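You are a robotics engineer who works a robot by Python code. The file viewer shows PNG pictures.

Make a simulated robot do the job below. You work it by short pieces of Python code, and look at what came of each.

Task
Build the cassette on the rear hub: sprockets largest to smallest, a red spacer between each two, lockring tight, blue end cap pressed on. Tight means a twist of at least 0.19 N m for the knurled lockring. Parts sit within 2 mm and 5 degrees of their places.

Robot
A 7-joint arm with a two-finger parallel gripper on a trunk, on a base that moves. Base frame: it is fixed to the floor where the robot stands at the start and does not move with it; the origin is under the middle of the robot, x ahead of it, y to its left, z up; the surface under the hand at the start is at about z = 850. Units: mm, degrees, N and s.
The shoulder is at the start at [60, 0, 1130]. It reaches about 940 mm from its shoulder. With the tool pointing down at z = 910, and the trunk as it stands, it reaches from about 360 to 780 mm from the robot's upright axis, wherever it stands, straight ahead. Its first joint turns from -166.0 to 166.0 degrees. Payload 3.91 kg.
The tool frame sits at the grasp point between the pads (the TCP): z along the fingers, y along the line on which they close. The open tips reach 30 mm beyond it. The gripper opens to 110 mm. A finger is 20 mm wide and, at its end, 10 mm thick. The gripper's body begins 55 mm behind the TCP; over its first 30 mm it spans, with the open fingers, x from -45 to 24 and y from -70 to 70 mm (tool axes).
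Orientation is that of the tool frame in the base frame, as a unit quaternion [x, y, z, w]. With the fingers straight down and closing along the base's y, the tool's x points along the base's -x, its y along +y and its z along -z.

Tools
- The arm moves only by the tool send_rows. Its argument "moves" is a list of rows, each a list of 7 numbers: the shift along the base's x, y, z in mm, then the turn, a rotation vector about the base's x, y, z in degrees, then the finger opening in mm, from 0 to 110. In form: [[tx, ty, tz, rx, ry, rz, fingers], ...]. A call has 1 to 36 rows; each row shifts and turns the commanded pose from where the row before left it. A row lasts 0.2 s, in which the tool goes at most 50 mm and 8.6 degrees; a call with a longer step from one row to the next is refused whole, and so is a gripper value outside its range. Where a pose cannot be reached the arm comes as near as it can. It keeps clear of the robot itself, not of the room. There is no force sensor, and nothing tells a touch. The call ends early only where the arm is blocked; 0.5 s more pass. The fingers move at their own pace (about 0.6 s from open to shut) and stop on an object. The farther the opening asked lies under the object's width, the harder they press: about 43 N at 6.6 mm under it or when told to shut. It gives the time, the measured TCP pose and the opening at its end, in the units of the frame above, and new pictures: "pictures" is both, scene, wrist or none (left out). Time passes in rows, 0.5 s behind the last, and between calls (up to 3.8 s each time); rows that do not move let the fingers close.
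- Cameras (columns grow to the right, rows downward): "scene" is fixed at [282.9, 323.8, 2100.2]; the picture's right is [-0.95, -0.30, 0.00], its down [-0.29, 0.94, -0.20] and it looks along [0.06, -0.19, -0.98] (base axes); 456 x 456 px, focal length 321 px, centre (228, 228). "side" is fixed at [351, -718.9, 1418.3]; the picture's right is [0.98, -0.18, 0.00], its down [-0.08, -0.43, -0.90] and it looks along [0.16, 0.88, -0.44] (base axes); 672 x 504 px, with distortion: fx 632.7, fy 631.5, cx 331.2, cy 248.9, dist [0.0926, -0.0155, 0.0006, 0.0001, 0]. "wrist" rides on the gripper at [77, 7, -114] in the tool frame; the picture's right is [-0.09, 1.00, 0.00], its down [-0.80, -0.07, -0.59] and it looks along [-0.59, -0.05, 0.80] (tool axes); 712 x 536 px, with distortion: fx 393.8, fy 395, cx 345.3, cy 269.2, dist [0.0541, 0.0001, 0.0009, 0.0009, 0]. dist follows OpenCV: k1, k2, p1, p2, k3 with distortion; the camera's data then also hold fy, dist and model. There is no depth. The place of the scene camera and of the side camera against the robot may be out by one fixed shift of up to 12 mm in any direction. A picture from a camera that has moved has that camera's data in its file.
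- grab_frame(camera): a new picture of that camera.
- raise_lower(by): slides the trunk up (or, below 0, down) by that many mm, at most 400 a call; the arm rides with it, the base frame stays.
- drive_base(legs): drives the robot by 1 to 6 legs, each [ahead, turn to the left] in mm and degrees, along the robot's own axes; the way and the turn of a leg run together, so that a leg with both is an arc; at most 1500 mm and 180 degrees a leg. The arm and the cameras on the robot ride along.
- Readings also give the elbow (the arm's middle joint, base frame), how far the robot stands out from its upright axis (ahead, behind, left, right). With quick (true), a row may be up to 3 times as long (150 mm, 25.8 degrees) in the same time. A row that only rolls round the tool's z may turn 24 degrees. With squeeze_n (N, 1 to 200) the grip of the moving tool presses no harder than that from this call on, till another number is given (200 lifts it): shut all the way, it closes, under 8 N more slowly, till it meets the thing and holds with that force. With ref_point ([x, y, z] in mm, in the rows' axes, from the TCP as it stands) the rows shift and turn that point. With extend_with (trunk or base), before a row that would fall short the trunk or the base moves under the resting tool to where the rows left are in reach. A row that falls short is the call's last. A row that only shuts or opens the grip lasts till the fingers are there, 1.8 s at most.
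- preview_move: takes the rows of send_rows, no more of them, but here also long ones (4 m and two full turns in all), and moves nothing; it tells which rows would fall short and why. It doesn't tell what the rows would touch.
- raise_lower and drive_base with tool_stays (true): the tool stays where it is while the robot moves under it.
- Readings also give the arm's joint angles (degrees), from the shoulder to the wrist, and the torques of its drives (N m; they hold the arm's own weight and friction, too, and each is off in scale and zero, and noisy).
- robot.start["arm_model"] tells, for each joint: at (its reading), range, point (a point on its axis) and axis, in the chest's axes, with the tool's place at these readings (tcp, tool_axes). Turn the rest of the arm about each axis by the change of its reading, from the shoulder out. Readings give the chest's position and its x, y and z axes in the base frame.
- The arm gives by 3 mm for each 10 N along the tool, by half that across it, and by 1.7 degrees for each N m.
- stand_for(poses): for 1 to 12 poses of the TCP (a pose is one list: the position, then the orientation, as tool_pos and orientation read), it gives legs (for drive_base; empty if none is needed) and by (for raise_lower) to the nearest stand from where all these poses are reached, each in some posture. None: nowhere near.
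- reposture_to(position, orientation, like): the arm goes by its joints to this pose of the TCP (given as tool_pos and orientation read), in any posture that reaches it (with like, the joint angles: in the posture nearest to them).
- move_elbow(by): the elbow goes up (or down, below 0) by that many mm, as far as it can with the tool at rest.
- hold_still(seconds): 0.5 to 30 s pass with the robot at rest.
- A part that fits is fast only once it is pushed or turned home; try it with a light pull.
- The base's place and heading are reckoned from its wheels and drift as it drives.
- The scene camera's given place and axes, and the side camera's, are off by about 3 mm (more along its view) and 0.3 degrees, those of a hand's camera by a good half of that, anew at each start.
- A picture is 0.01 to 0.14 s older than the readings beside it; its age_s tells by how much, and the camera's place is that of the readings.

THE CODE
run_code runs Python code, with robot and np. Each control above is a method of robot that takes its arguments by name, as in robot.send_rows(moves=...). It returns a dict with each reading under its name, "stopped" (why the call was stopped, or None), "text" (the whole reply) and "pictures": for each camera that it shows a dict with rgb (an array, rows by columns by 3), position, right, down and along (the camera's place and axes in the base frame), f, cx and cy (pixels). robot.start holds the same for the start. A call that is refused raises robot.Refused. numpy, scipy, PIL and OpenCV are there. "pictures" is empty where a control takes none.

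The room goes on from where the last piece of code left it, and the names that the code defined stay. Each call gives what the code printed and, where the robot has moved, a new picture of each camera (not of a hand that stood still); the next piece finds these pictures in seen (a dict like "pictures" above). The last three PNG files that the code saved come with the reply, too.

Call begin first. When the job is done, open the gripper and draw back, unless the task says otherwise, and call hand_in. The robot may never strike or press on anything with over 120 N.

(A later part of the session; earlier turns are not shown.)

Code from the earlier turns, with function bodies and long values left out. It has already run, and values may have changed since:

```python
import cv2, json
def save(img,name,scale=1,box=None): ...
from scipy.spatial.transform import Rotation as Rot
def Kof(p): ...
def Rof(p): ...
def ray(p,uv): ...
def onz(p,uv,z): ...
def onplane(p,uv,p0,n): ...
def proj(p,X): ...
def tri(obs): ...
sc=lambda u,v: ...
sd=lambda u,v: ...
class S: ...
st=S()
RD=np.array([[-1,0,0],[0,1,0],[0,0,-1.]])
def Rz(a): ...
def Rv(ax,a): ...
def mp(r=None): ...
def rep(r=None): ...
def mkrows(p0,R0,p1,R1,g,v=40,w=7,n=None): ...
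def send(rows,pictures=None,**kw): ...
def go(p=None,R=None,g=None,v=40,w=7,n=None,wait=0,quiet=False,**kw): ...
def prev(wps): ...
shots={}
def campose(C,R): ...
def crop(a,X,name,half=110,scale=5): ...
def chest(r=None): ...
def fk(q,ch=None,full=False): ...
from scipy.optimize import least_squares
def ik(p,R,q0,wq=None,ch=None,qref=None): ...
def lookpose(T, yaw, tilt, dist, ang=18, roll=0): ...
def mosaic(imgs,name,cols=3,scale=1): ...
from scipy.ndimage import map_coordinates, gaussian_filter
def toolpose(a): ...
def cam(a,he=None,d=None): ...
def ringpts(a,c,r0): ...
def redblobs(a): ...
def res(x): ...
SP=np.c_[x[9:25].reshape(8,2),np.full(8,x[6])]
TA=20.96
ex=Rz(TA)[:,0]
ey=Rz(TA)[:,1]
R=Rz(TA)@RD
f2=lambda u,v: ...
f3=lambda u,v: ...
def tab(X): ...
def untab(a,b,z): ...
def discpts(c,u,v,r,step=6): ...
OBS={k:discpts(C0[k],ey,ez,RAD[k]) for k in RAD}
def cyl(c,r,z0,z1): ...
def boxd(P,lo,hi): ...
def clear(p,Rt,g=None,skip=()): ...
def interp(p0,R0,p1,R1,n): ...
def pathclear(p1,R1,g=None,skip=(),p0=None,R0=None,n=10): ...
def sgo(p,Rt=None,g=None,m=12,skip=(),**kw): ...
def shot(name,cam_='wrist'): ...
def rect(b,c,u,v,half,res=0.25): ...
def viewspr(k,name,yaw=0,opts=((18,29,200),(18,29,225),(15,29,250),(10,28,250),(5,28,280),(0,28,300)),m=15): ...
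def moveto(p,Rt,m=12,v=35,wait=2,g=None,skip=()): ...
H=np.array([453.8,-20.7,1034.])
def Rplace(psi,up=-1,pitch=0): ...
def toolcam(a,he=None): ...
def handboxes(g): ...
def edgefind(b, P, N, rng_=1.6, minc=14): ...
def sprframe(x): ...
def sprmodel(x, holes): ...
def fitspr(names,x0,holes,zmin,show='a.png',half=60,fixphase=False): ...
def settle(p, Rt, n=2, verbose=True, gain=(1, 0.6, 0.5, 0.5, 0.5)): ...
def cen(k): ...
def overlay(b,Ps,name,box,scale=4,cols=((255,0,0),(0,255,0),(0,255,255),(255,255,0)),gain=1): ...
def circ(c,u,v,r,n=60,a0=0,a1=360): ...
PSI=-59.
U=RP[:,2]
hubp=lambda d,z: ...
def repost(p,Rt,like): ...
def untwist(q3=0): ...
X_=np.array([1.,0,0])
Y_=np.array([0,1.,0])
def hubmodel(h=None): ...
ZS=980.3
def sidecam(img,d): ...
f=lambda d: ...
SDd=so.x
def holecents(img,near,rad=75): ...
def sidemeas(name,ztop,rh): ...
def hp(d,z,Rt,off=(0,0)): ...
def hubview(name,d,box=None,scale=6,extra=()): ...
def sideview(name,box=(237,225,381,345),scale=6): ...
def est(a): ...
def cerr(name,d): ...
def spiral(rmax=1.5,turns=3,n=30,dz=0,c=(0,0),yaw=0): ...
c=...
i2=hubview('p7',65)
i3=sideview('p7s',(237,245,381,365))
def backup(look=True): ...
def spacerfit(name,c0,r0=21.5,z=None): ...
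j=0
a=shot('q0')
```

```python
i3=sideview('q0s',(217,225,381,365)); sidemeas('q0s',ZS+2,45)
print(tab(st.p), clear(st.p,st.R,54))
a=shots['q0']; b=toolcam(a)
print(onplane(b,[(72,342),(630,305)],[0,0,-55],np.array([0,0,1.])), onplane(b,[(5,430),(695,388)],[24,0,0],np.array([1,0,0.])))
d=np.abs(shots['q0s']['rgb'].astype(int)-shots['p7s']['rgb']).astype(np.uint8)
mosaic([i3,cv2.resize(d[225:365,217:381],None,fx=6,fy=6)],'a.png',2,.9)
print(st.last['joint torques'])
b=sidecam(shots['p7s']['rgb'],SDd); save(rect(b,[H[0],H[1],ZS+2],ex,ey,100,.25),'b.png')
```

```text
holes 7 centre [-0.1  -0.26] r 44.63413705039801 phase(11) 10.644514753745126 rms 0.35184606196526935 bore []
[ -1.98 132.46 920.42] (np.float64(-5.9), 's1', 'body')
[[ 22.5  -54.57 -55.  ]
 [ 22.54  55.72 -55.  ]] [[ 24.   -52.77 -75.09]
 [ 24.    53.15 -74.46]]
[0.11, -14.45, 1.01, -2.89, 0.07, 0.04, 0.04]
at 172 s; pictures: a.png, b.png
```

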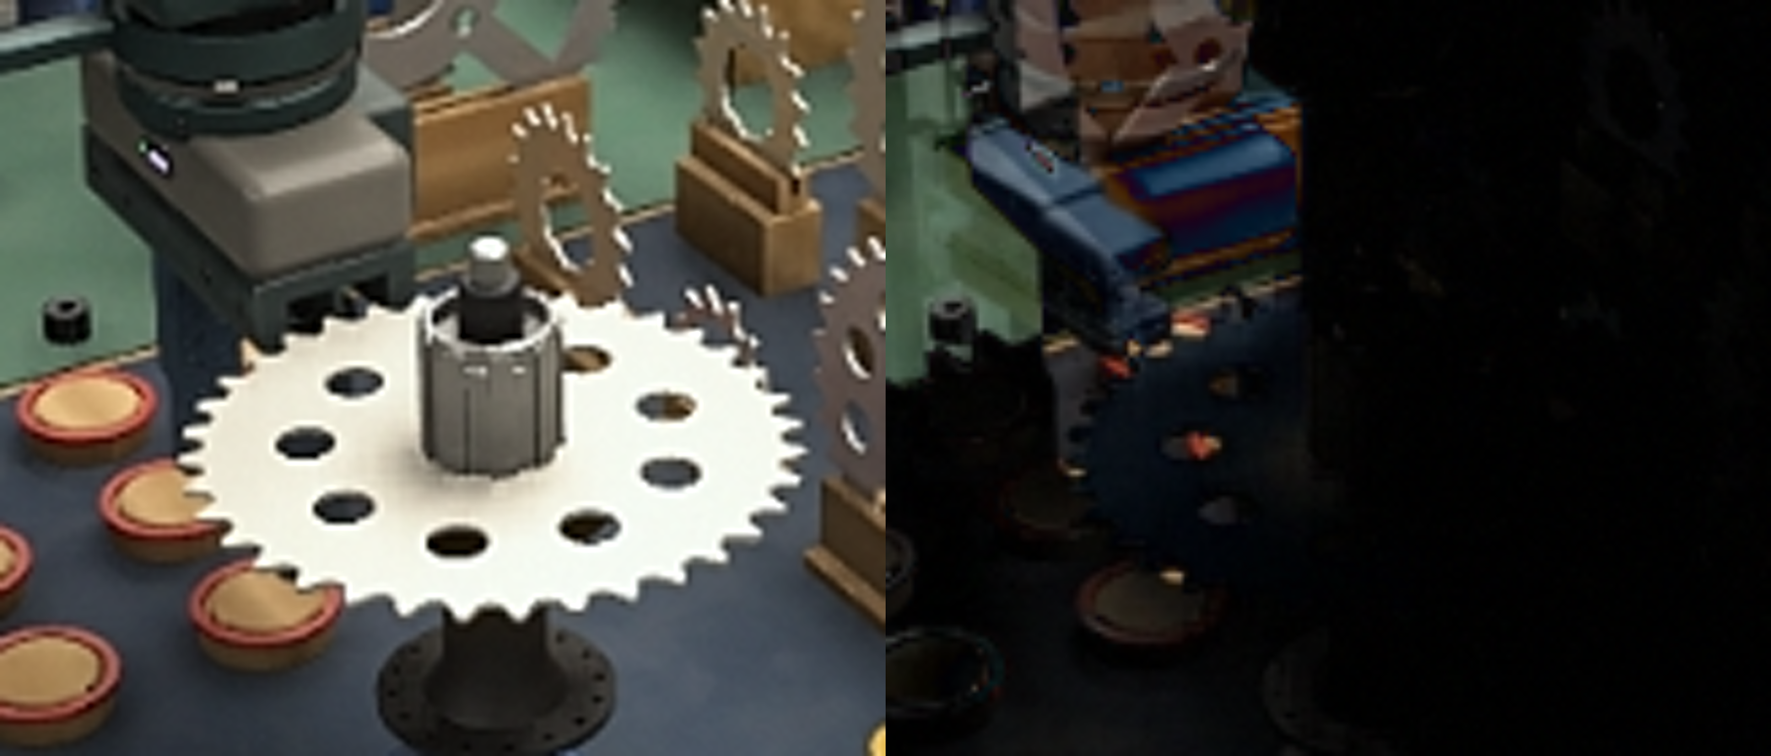

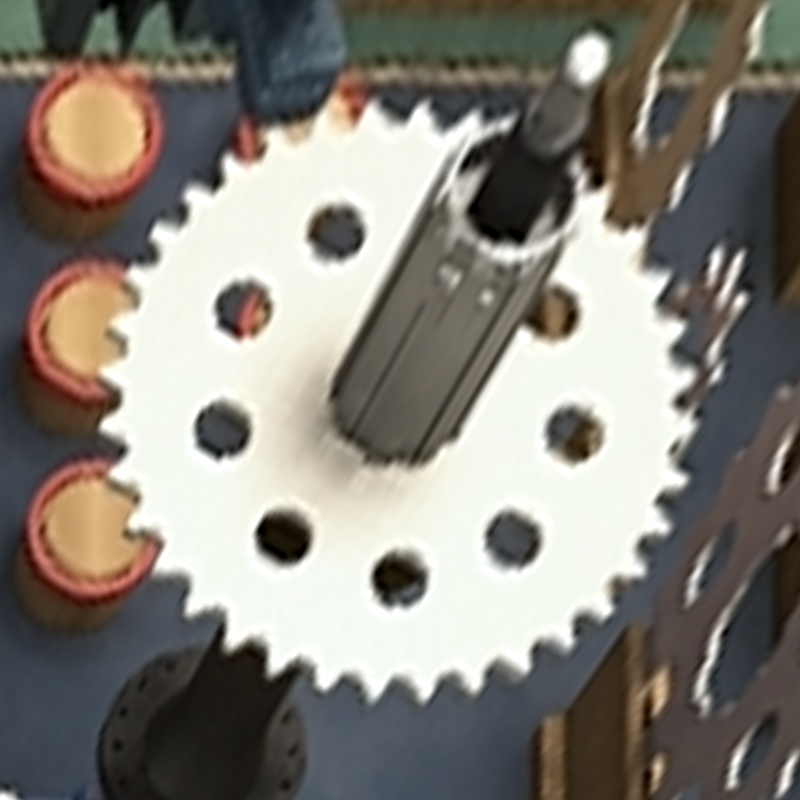

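```python
def handboxes(g):
    h=g/2
    return {'f1':([-10,h,0],[10,h+10,30]),'f2':([-10,-h-10,0],[10,-h,30]),'f1b':([-12,h,-65],[12,h+15,3]),'f2b':([-12,-h-15,-65],[12,-h,3]),
     'body':([-45,-56,-85],[24,56,-55]),'body2':([-46,-56,-125],[30,56,-85]),'fl':([-45,-45,-150],[45,45,-110]),'wr':([-55,-55,-260],[55,55,-150]),'cam':([55,-20,-165],[115,35,-95])}
OBS['s1']=discpts([H[0],H[1],981.3],ex,ey,76)
go(st.p+ey*15,v=8,quiet=True); sgo(st.p+[0,0,50],m=10,quiet=True)
RS=Rz(TA-90)@RD
print(pathclear(st.p,RS), [clear(SP[j]+[0,0,25.5],RS,54) for j in range(8)], [clear(SP[j]+[0,0,25.5],R,54) for j in range(8)])
sgo(st.p,RS,w=8.5)
sgo(SP[0]+[0,0,42]+ey*1,RS,m=8,v=15,wait=1); settle(SP[0]+[0,0,42]+ey*1,RS)
a=shot('q0'); print(spacerfit('q0',SP[0]),spacerfit('q0',SP[0],z=SP[0][2]),SP[0]); save(a['rgb'],'a.png',4,(220,60,480,280))
```

```text
(np.float64(27.9), 's1', 'f2b') [(np.float64(5.9), 'table', 'f1'), (np.float64(5.9), 'table', 'f1'), (np.float64(5.9), 'table', 'f1'), (np.float64(5.9), 'table', 'f1'), (np.float64(5.9), 'table', 'f1'), (np.float64(-16.6), 'cr1', 'cam'), (np.float64(5.9), 'table', 'f1'), (np.float64(5.9), 'table', 'f1')] [(np.float64(0.5), 's1', 'body2'), (np.float64(4.2), 's1', 'body2'), (np.float64(5.9), 'table', 'f1'), (np.float64(5.9), 'table', 'f1'), (np.float64(5.9), 'table', 'f1'), (np.float64(5.9), 'table', 'f1'), (np.float64(5.9), 'table', 'f1'), (np.float64(5.9), 'table', 'f1')]
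t 175.7 pos [396.8 117.1 971.1] err [-2.4   0.81  0.68] rerr [-0.    0.   -0.02] g 53.6 q [-32.9, 21.0, -15.7, 133.1, 12.4, 27.2, 76.2] stop None
t 177.2 pos [402.7 103.4 903.3] err [-1.51  0.18  0.88] rerr [ 0.03 -0.16  0.23] g 53.6 q [-25.1, 31.3, -9.4, 133.5, 17.7, 16.3, 68.8] stop None
settled err [-0.05  0.49 -0.95] [ 0.    0.   -0.28]
(array([403.32, 102.28, 859.1 ]), 48, np.float64(0.05056645527413255)) (array([403.14, 102.94, 860.42]), 48, np.float64(0.05644974747581806)) [404.57 102.29 860.42]
at 179 s; pictures: scene, wrist, side, a.png
```

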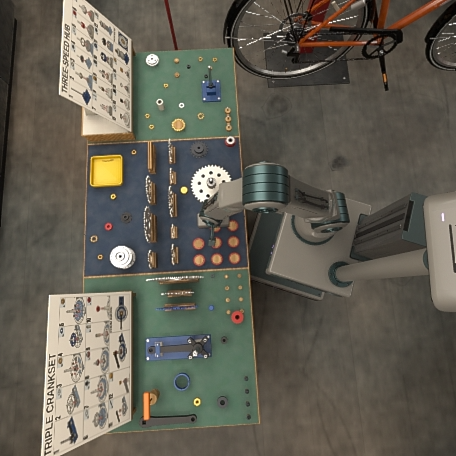

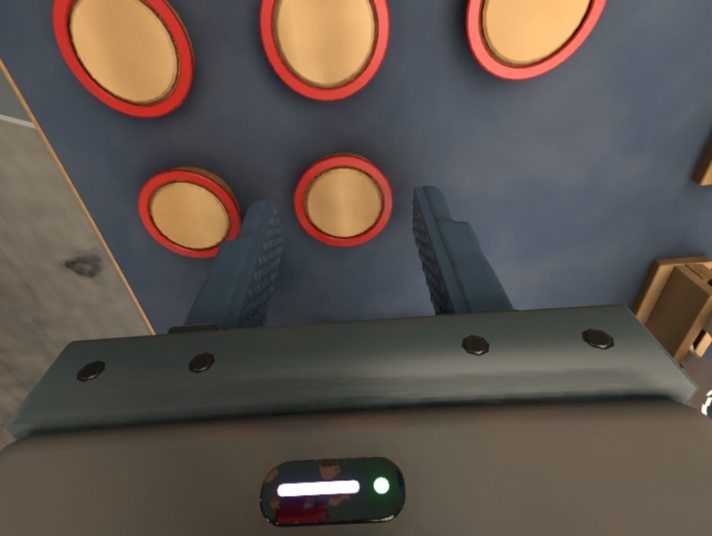

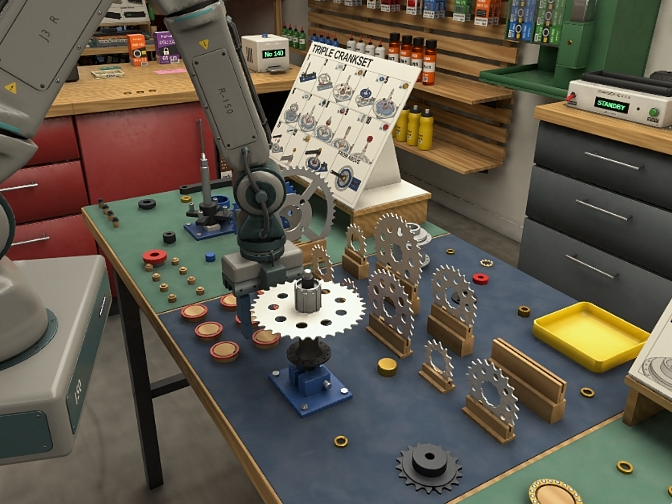

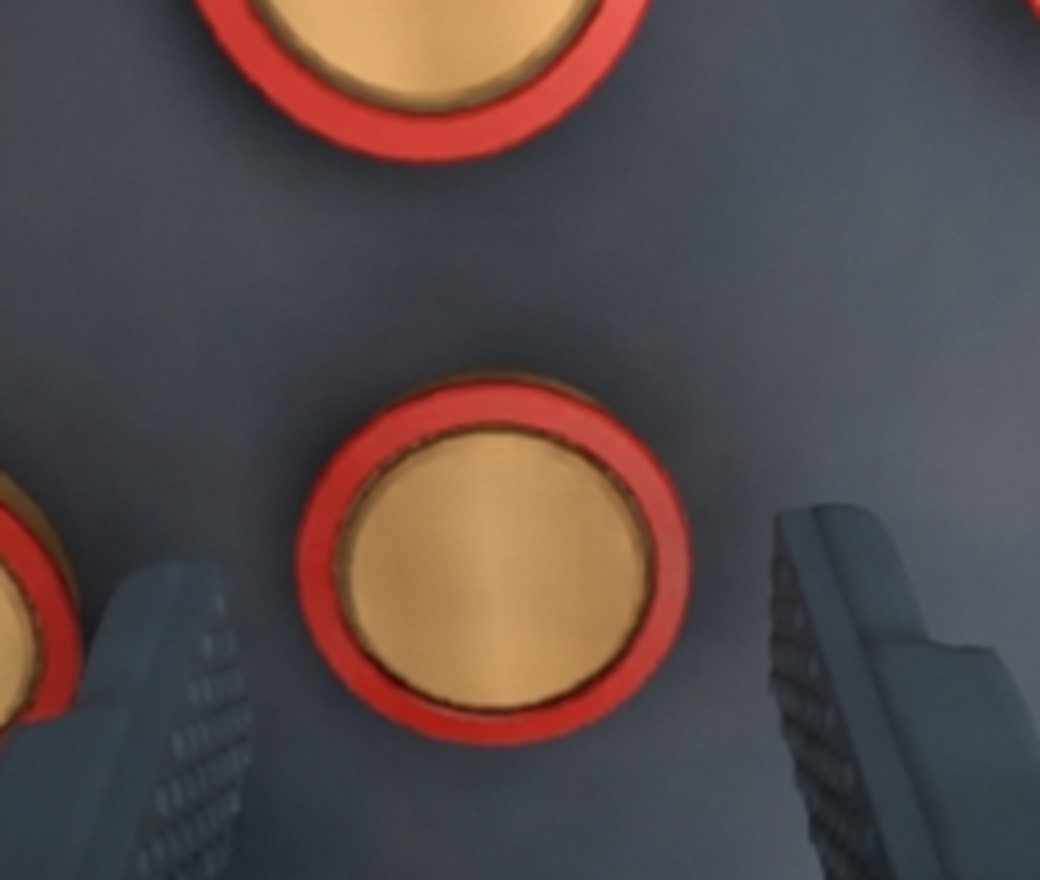

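```python
def gmask(g):
    m=np.zeros((536,712),np.uint8); b=toolcam(shots['q0'])
    for n,(lo,hi) in handboxes(g).items():
        if n[0]!='f' or n=='fl': continue
        cs=np.array([[a_,b_,c_] for a_ in(lo[0]-.5,hi[0]+.5) for b_ in(lo[1]-.5,hi[1]+.5) for c_ in(max(lo[2],-55),hi[2]+.5)])
        cv2.fillConvexPoly(m,cv2.convexHull(proj(b,cs).astype(np.int32)),1)
    cv2.fillPoly(m,[np.array([(0,536),(0,415),(68,337),(632,300),(712,385),(712,536)])],1)
    return m
def ringedges(b,c,u,v,mask,r0=21.5,w=4):
    im=b['rgb'].astype(float); red=im[...,0]-im[...,1]; out=[]
    for t in np.linspace(0,2*np.pi,60,endpoint=False):
        rr=np.linspace(r0-w,r0+w,41); uv=proj(b,c+np.outer(rr,np.cos(t)*u+np.sin(t)*v))
        if uv.min()<2 or uv[:,0].max()>709 or uv[:,1].max()>533 or mask[uv[:,1].astype(int),uv[:,0].astype(int)].any(): continue
        e=map_coordinates(red,[uv[:,1],uv[:,0]],order=1); i=np.argmax(e)
        if e[i]<70 or i>34: continue
        th=(e[i]+e[min(i+25,40)])/2; j=i+np.argmax(e[i:]<th)
        if j==i or e[i]-th<25: continue
        f=(e[j-1]-th)/(e[j-1]-e[j]); out.append(uv[j-1]+f*(uv[j]-uv[j-1]))
    return np.array(out).reshape(-1,2)
left=list(range(8))
def locate(name):
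    a=shots[name]; b=cam(a); m=gmask(st.last['grip_width']); o=b['position']
    Es={j:ringedges(b,SP[j],X_,Y_,m) for j in left}; Es={j:ray(b,e) for j,e in Es.items() if len(e)>12}
    def f(x):
        out=[]
        for j,d in Es.items():
            oo=o+x; rs=[np.linalg.norm(oo[:2]+d[:,:2]*((k-oo[2])/d[:,2])[:,None]-SP[j,:2],axis=1) for k in (SP[j,2],SP[j,2]-.92)]
            out.append(np.minimum(*rs)-21.53)
        return np.concatenate(out+[x*0.4])
    so=least_squares(f,np.zeros(3),loss='soft_l1',f_scale=.15)
    return est(a)+so.x
def servo(p,tol=.45,n=4,loc=None):
    loc=loc or locate
    for i in range(n):
        shot('_'); e=loc('_')-p; print('  servo err',e)
        if np.abs(e).max()<tol or i==n-1: break
        st.p=st.p+0.75*e+(p-st.p)*0.75; go(p if False else st.p-0.75*e,wait=2,quiet=True)
    return e
shot('_'); e=locate('_')-st.p; print(e); st.p=st.p+0.8*e
pg=SP[0]+[0,0,26]
go(pg,v=5,g=50,wait=2)
shot('_'); e=locate('_')-pg; print(e)
```

```text
[ 1.29  0.16 -0.28]
t 179.9 pos [406.1 103.5 886.7] err [1.53 1.21 0.28] rerr [-0.09  0.06 -0.09] g 50.7 q [-23.5, 34.2, -7.9, 132.8, 18.7, 13.9, 67.9] stop None
[1.05 0.35 0.03]
at 180 s; pictures: scene, wrist, side
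```

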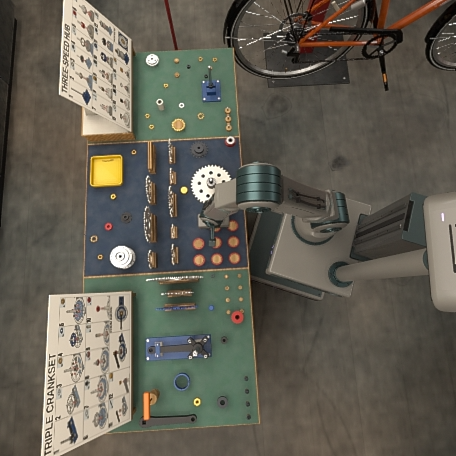

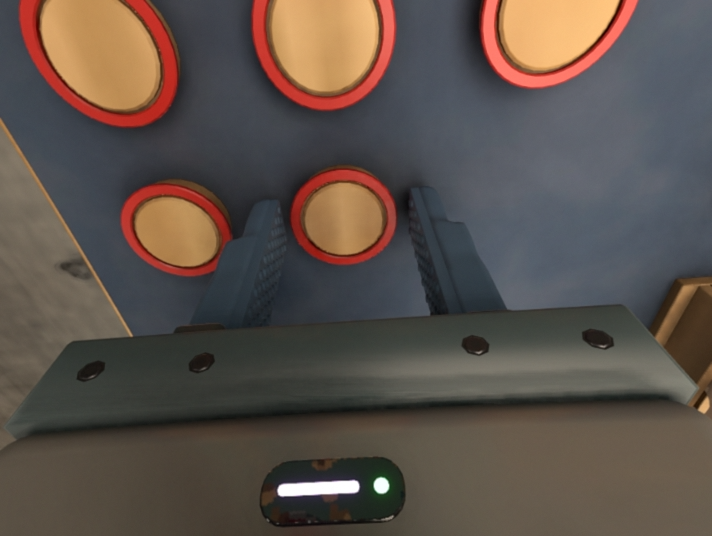

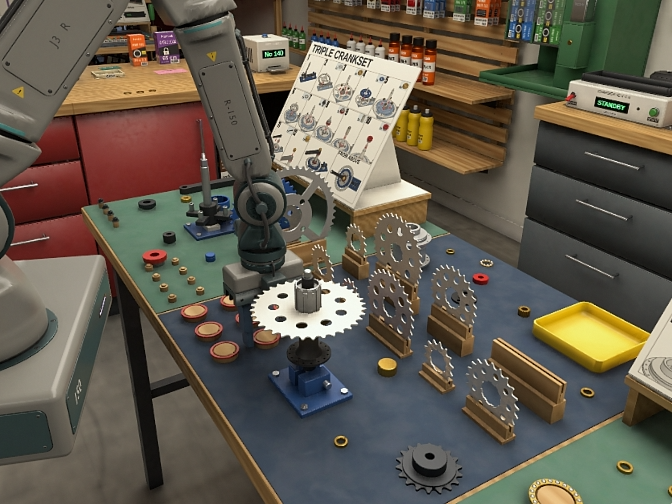

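```python
def nudge(p,tol=.5,n=4,loc=None,gain=.65):
    loc=loc or locate
    for i in range(n):
        shot('_'); e=loc('_')-p; print('  err',e)
        if np.abs(e).max()<tol or i==n-1: break
        st.p=p+gain*e; go(p,wait=2,quiet=True)
    return e
nudge(pg)
go(g=39.5,wait=4)
go(pg+[0,0,6],v=2,quiet=True); go(pg+[0,0,40],v=10,wait=1)
def inhand(name,z0=26,show=None):
    b=toolcam(shots[name]); m=gmask(st.last['grip_width']); o=b['position']; x=np.array([0,0,z0,0,0.])
    for it in range(2):
        Rm=Rot.from_rotvec([x[3],x[4],0],degrees=True).as_matrix()
        e=ringedges(b,x[:3],Rm[:,0],Rm[:,1],m); d=ray(b,e)
        def f(x):
            n=Rot.from_rotvec([x[3],x[4],0],degrees=True).as_matrix()[:,2]
            rs=[np.linalg.norm(o+d*(((x[:3]+k*n-o)@n)/(d@n))[:,None]-x[:3]-k*n,axis=1) for k in (0,.92)]
            return np.r_[np.minimum(*rs)-21.53,(x[2]-z0)*0.2,x[3:]*.1]
        so=least_squares(f,x,loss='soft_l1',f_scale=.15); x=so.x
    print('in hand',x,len(e),so.fun.std()); return x
a=shot('q1'); xh=inhand('q1'); save(a['rgb'],'a.png',4,(220,60,480,300))
```

```text
err [1.05 0.34 0.03]
  err [ 0.2   0.21 -0.02]
t 182.0 pos [404.2 103.1 885.7] err [-0.37  0.81 -0.72] rerr [-0.09  0.06 -0.09] g 42.0 q [-23.5, 34.1, -7.8, 133.0, 18.7, 13.8, 67.9] stop None
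t 184.2 pos [403.3 101.6 925.6] err [-1.27 -0.69 -0.82] rerr [ 0.   -0.   -0.09] g 42.0 q [-27.0, 27.9, -11.9, 133.6, 16.6, 19.7, 69.9] stop None
in hand [-0.27 -0.15 26.2   0.45  0.26] 38 0.07384072321301383
at 184 s; pictures: scene, wrist, side, a.png
```

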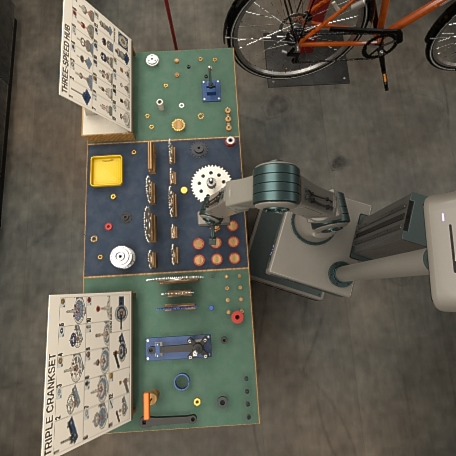

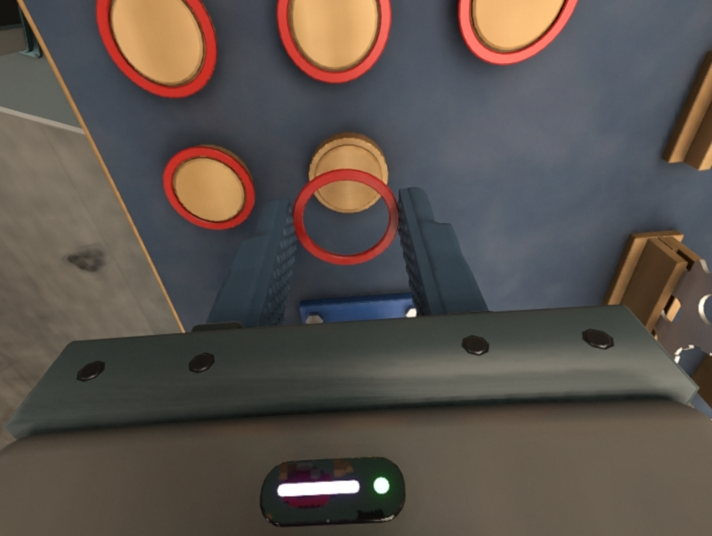

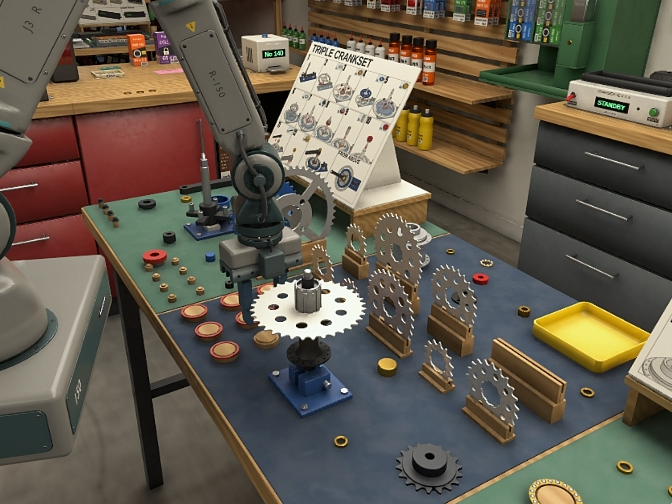

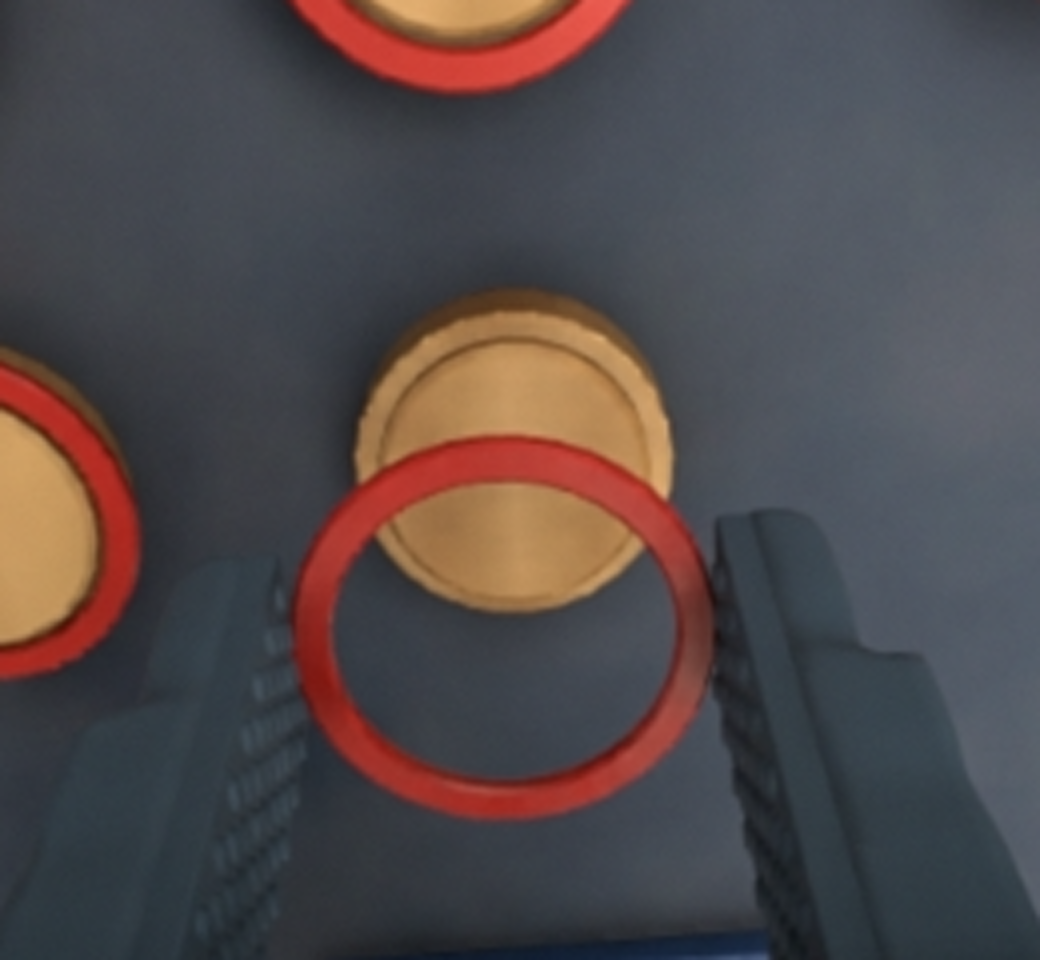

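```python
sgo(st.p+[0,0,1085-st.p[2]],m=5,quiet=True)
def ringtcp(zb,xh,Rt,off=(0,0)):   # TCP for the spacer's underside at height zb on the hub's axis
    return np.array([H[0]+off[0],H[1]+off[1],zb+2.3])-Rt@xh[:3]
p=ringtcp(1050,xh,RS); sgo(p,RS,m=5,quiet=True)
p=ringtcp(1020,xh,RS); go(p,v=8,wait=1); settle(p,RS)
a=shot('q2'); b=cam(a)
overlay(b,hubmodel()[:3]+[circ([H[0],H[1],982.3],X_,Y_,44.8,9,10.7,370.7)],'a.png',(230,60,460,300),5)
```

```text
t 188.2 pos [ 453.7  -23.1 1046.5] err [-0.14 -2.7  -2.  ] rerr [-0.09  0.06 -0.09] g 42.0 q [-17.3, 15.8, -23.2, 123.7, 9.2, 42.2, 57.1] stop None
settled err [0.74 0.93 0.94] [-0.09  0.06 -0.09]
at 190 s; pictures: scene, wrist, side, a.png
```

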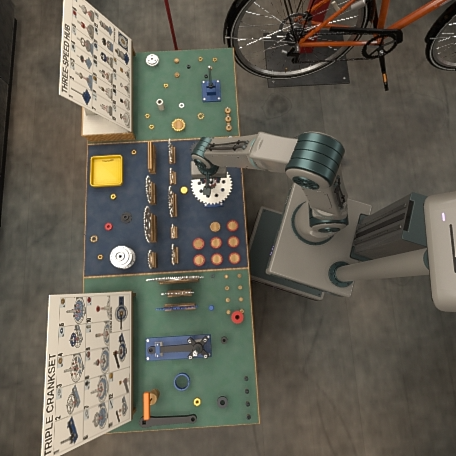

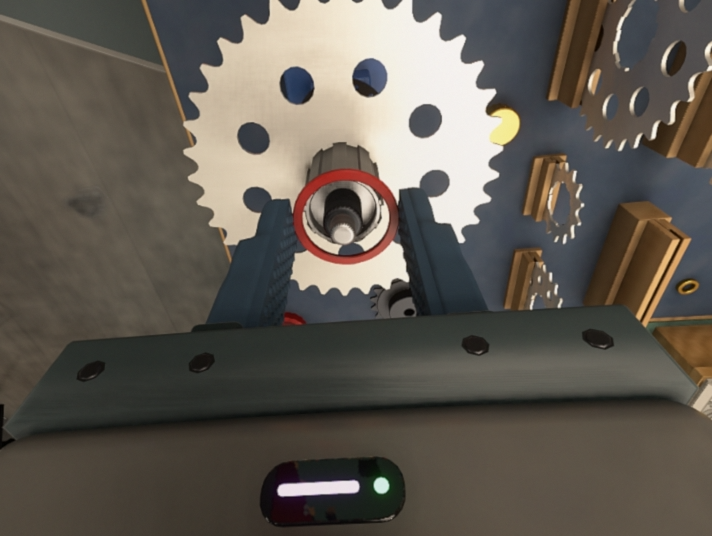

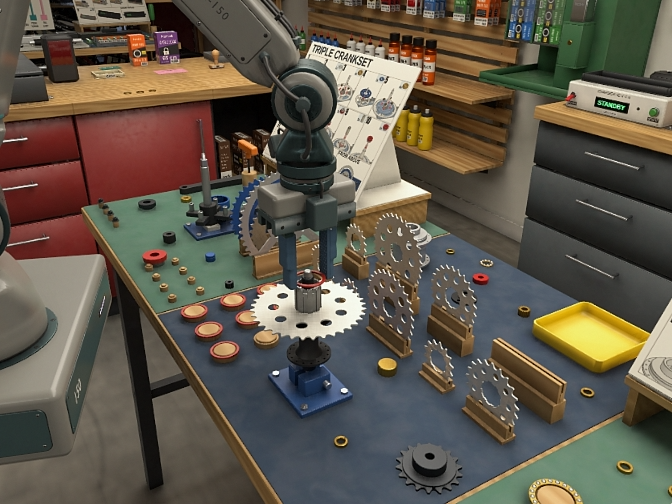

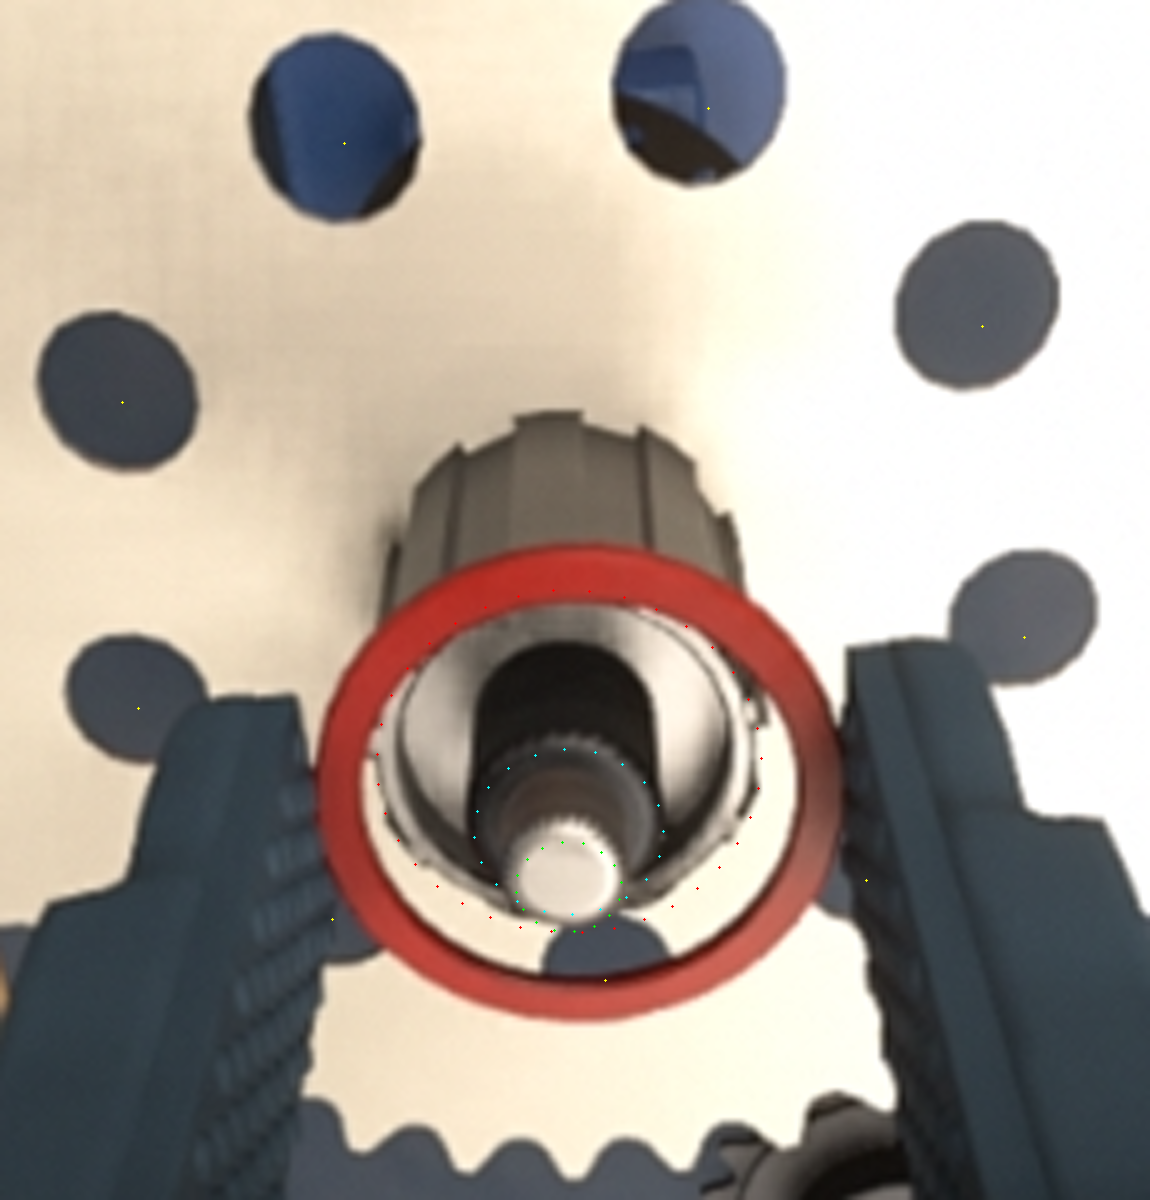

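```python
from skimage import measure
```

```text
Traceback (most recent call last):
  File "code43", line 2, in <module>
    from skimage import measure
ModuleNotFoundError: No module named 'skimage'
at 190 s; pictures: none, as the robot has not moved
```

```python
def brightedges(img,mask,lo=135):
    g=img.astype(float).mean(2); gs=gaussian_filter(g,.6)
    m=(gs>lo).astype(np.uint8); cs,_=cv2.findContours(m,cv2.RETR_LIST,cv2.CHAIN_APPROX_NONE)
    P=np.concatenate([c[:,0,:] for c in cs if len(c)>30]).astype(float)
    k=(P[:,0]>4)&(P[:,0]<img.shape[1]-5)&(P[:,1]>4)&(P[:,1]<img.shape[0]-5); P=P[k]
    P=P[cv2.dilate(mask,np.ones((7,7)))[P[:,1].astype(int),P[:,0].astype(int)]==0]
    gy,gx=np.gradient(gaussian_filter(g,1.)); n=np.c_[gx[P[:,1].astype(int),P[:,0].astype(int)],gy[P[:,1].astype(int),P[:,0].astype(int)]]
    nn=np.linalg.norm(n,axis=1); k=nn>10; P=P[k]; n=n[k]/nn[k,None]
    ss=np.linspace(-2.5,2.5,21); V=map_coordinates(g,[P[:,1,None]+n[:,1,None]*ss,P[:,0,None]+n[:,0,None]*ss],order=1)
    G=np.clip(np.diff(V,axis=1),0,None)**2; t=(G*(ss[1:]+ss[:-1])/2).sum(1)/G.sum(1)
    return P+n*t[:,None]
a=shots['q2']; b=cam(a); e=brightedges(b['rgb'],gmask(42)); d=ray(b,e); o=b['position']; Z1=982.3
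def flat(d,o,z): return o[:2]+d[:,:2]*((z-o[2])/d[:,2])[:,None]-H[:2]
def holeres(P,ph,rh,rr):
    k=np.round((np.degrees(np.arctan2(P[:,1],P[:,0]))-ph)/40); t=np.radians(ph+40*k)
    return np.linalg.norm(P-rh*np.c_[np.cos(t),np.sin(t)],axis=1)-rr
P=flat(d,o,Z1); k=(np.abs(holeres(P,10.7,44.8,7.4))<2.5)&(P@ey[:2]>-10)
so=least_squares(lambda x:holeres(flat(d[k],o+x[:3],Z1),x[3],44.85,x[4]),[0,0,0,10.7,7.4],loss='soft_l1',f_scale=.1); print(so.x,so.fun.std(),k.sum())
dx=so.x[:3]; P=flat(d,o+dx,Z1); r=np.linalg.norm(P,axis=1); th=np.degrees(np.arctan2(P[:,1],P[:,0])); k=(r>67)&(r<78)
def toothfun(th,c,N=36): 
    t=np.radians(th*N); return c[0]+sum(c[2*i-1]*np.cos(i*t)+c[2*i]*np.sin(i*t) for i in range(1,5))
def f(x):
    P=flat(d[k],o+dx+np.r_[x[:2],0],Z1); return np.linalg.norm(P,axis=1)-toothfun(np.degrees(np.arctan2(P[:,1],P[:,0])),x[2:])
so=least_squares(f,np.r_[0,0,72,np.zeros(8)],loss='soft_l1',f_scale=.15); print(so.x,np.median(np.abs(so.fun))); TC=so.x[2:]
b2=dict(b); b2['position']=o+dx
tt=np.arange(0,360,1.); rr=toothfun(tt,TC)
overlay(b2,hubmodel()[:3]+[np.c_[H[0]+rr*np.cos(np.radians(tt)),H[1]+rr*np.sin(np.radians(tt)),tt*0+Z1]],'a.png',(180,0,520,310),4)
```

```text
[ 0.53 -0.75  1.08 11.38  7.23] 0.054385153025858904 479
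[-0.01  0.03 71.64 -2.   -2.39 -0.09  0.52 -0.04  0.02  0.11  0.04] 0.0749929369249287
at 190 s; pictures: a.png
```

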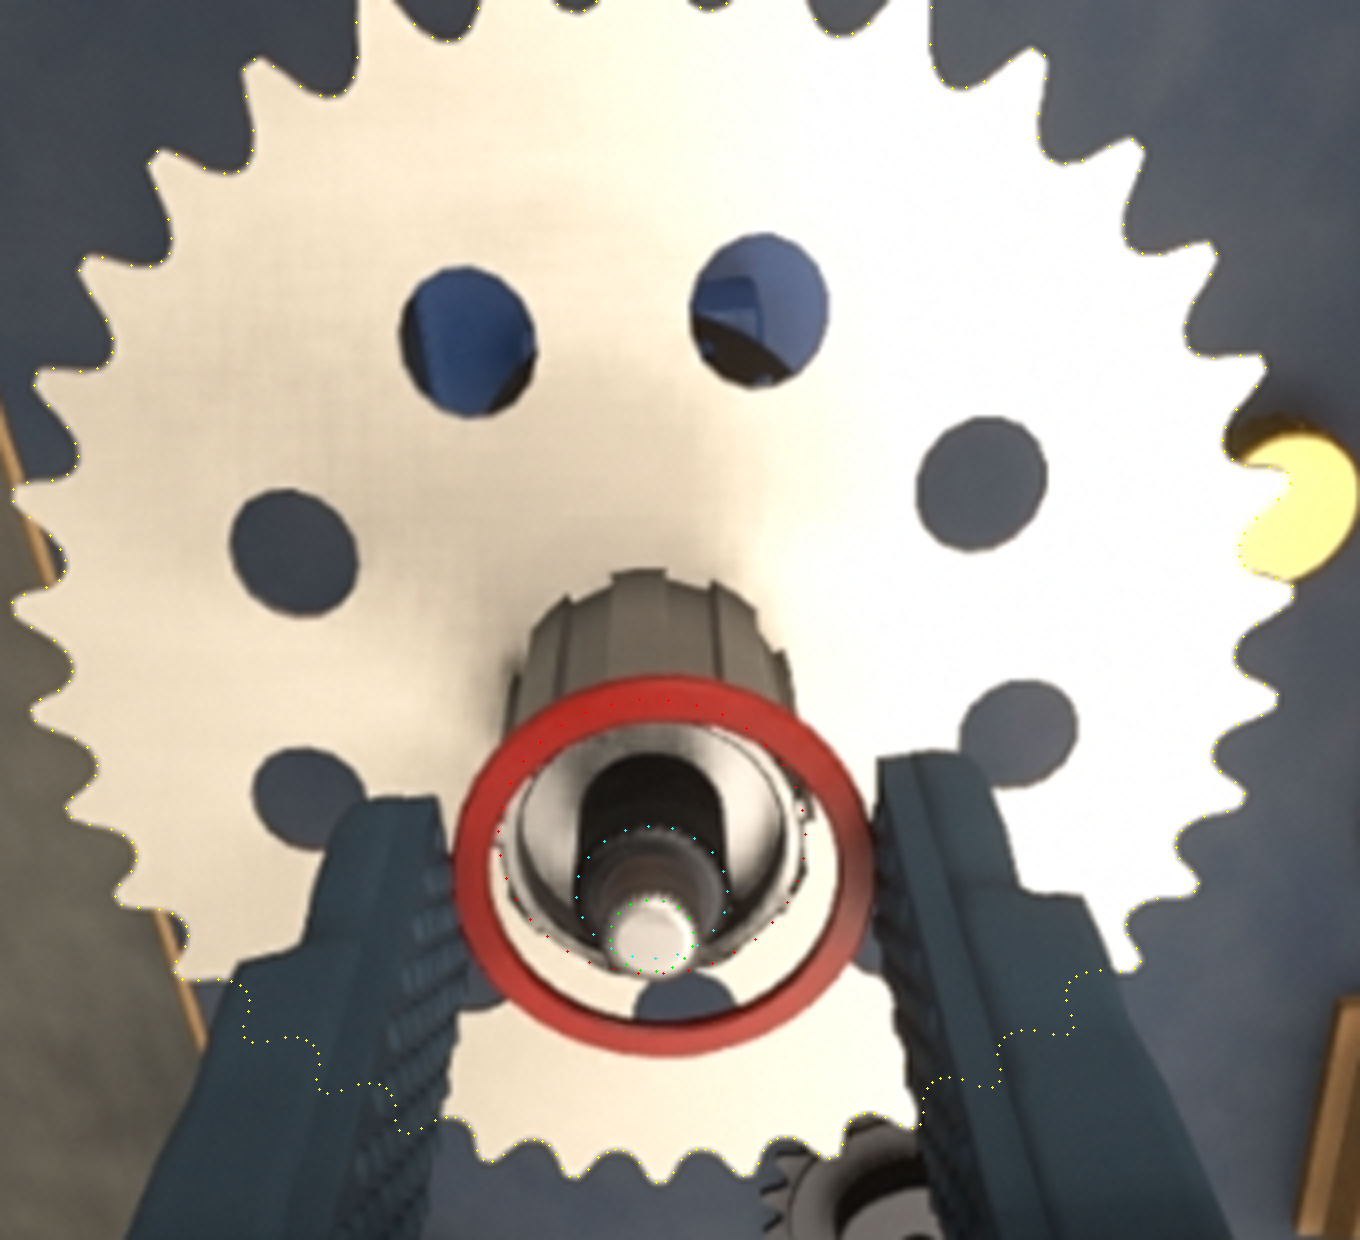

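```python
PH1=[0.]
def hubloc(name,verbose=False):
    a=shots[name]; b=cam(a); e=brightedges(b['rgb'],gmask(st.last['grip_width'])); d=ray(b,e); o=b['position']; x=np.r_[0,0,0,PH1[0]]
    def f(x,k):
        P=flat(d[k],o+x[:3],Z1); th=np.degrees(np.arctan2(P[:,1],P[:,0]))-x[3]
        sl=(toothfun(th+.05,TC)-toothfun(th-.05,TC))/(np.radians(.1)*72)
        return (np.linalg.norm(P,axis=1)-toothfun(th,TC))/np.sqrt(1+sl**2)
    for lim,fs in ((3,.5),(1.2,.2),(.5,.1)):
        k=(np.abs(f(x,slice(None)))<lim)&(d[:,2]<0)
        so=least_squares(lambda x:np.r_[f(x,k),.3*x[:3]],x,loss='cauchy',f_scale=fs); x=so.x
    if verbose or k.sum()<250 or np.median(np.abs(so.fun))>.15: print('hubloc',x,k.sum(),np.median(np.abs(so.fun)))
    a['dx']=x[:3]; return est(a)+x[:3]
xh=inhand('q2')
p=ringtcp(1018.3,xh,RS)
shot('_'); st.p=st.p+.7*(hubloc('_',True)-st.p); go(p,wait=2,quiet=True)
e=nudge(p,tol=.35,n=6,loc=hubloc)
for zb in (1015.5,1012,1005):
    go(ringtcp(zb,xh,RS),v=1.5,wait=1,quiet=True); a=shot('q3'); print(zb,hubloc('q3')-st.p); x2=inhand('q3')
    if abs(x2[4])>3 or abs(x2[2]-xh[2])>1: break
save(a['rgb'],'a.png',4,(220,60,480,300))
```

```text
in hand [-1.08 -0.16 27.85  0.49 -0.38] 38 0.07568110027188715
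hubloc [ 0.52 -0.68  1.12 -0.01] 864 0.04735346159395811
  err [-0.27  0.34  0.5 ]
  err [0.82 0.74 0.34]
  err [-0.06  0.47  0.36]
  err [-0.08  0.46  0.32]
  err [ 0.2  -0.37  0.21]
  err [ 0.19 -0.38  0.22]
1015.5 [-0.62 -0.58  0.51]
in hand [-1.09 -0.15 27.88  0.51 -0.6 ] 38 0.09487054789127446
1012 [-0.48 -0.22  0.7 ]
in hand [-1.02 -0.17 27.72  0.43 -0.56] 38 0.09831162010858006
1005 [-0.19 -0.65  0.53]
in hand [-0.72 -0.15 26.31 -0.31 -5.47] 32 0.127801073343492
at 197 s; pictures: scene, wrist, side, a.png
```

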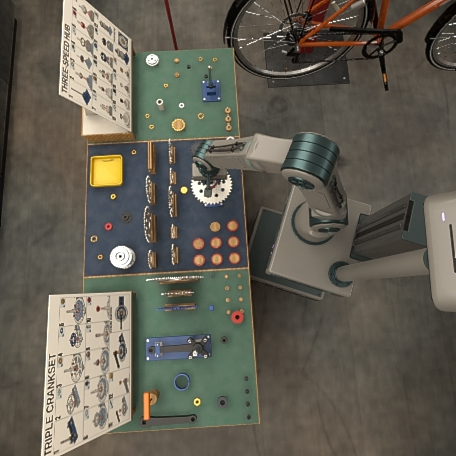

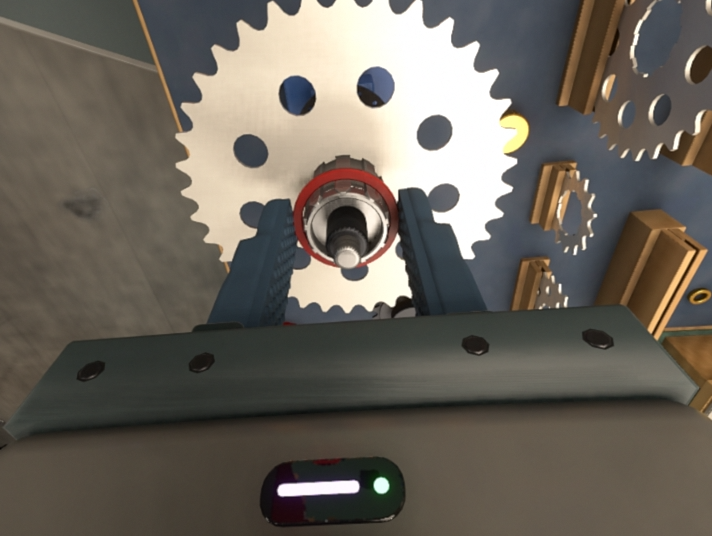

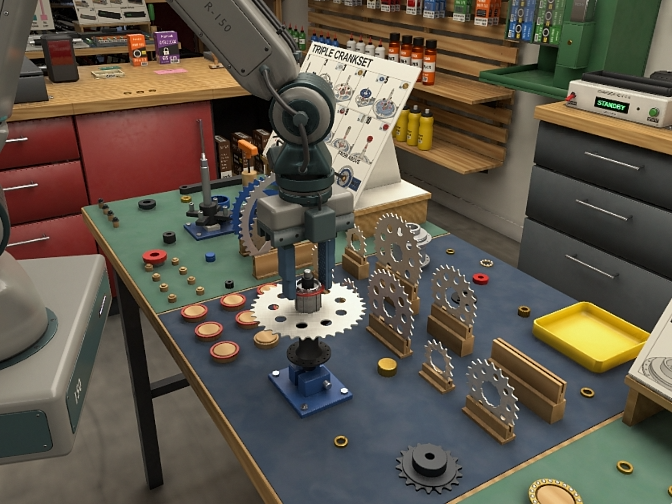

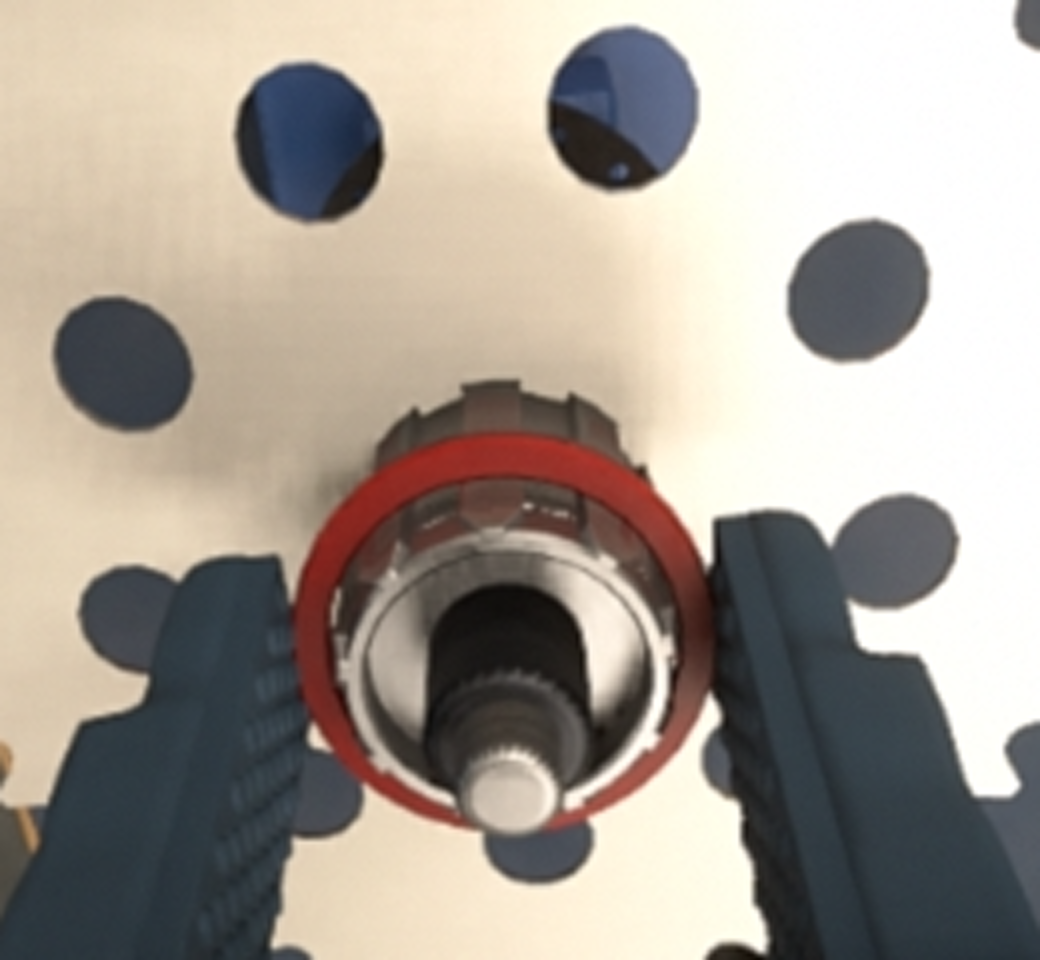

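```python
xh=np.array([-.27,-.15,26.2])
p=ringtcp(1000,xh,RS); p[:2]=(p[:2]+st.p[:2])/2; p[2]=Z1+31
go(p,v=3,wait=1); a0=shot('q4'); print(hubloc('q4')-p)
go(g=50,wait=3,quiet=True); go(p+[0,0,65],v=12,wait=1)
a=shot('q5'); hubloc('q5',True)
def truecam(name):
    b=cam(shots[name]); b['position']=b['position']+shots[name]['dx']; return b
def spacer_z(name,z0):
    b=truecam(name); m=gmask(st.last['grip_width']); e=ringedges(b,np.array([H[0],H[1],z0]),X_,Y_,m); return e
mosaic([cv2.resize(a0['rgb'][100:300,240:460],None,fx=4,fy=4,interpolation=cv2.INTER_CUBIC),overlay(truecam('q5'),[circ([H[0],H[1],Z1+2.3],X_,Y_,21.5)],None,(250,60,450,230),4.7,cols=((0,0,255),)),sideview('q5s',(267,265,351,335),9)],'a.png',2)
```

```text
t 198.7 pos [ 455.   -20.5 1012.2] err [ 1.3  -0.49 -1.1 ] rerr [-0.04 -0.25 -0.02] g 41.2 q [-16.0, 19.6, -21.6, 125.5, 11.9, 36.5, 55.0] stop None
[-0.42 -0.15  1.26]
t 201.7 pos [ 453.5  -19.3 1077. ] err [-0.2   0.71 -1.3 ] rerr [-0.04 -0.25 -0.02] g 50.3 q [-18.5, 12.4, -23.8, 122.1, 6.8, 46.5, 59.6] stop None
hubloc [ 0.8  -0.26  1.25 -0.35] 798 0.04392810782048516
at 202 s; pictures: scene, wrist, side, a.png
```

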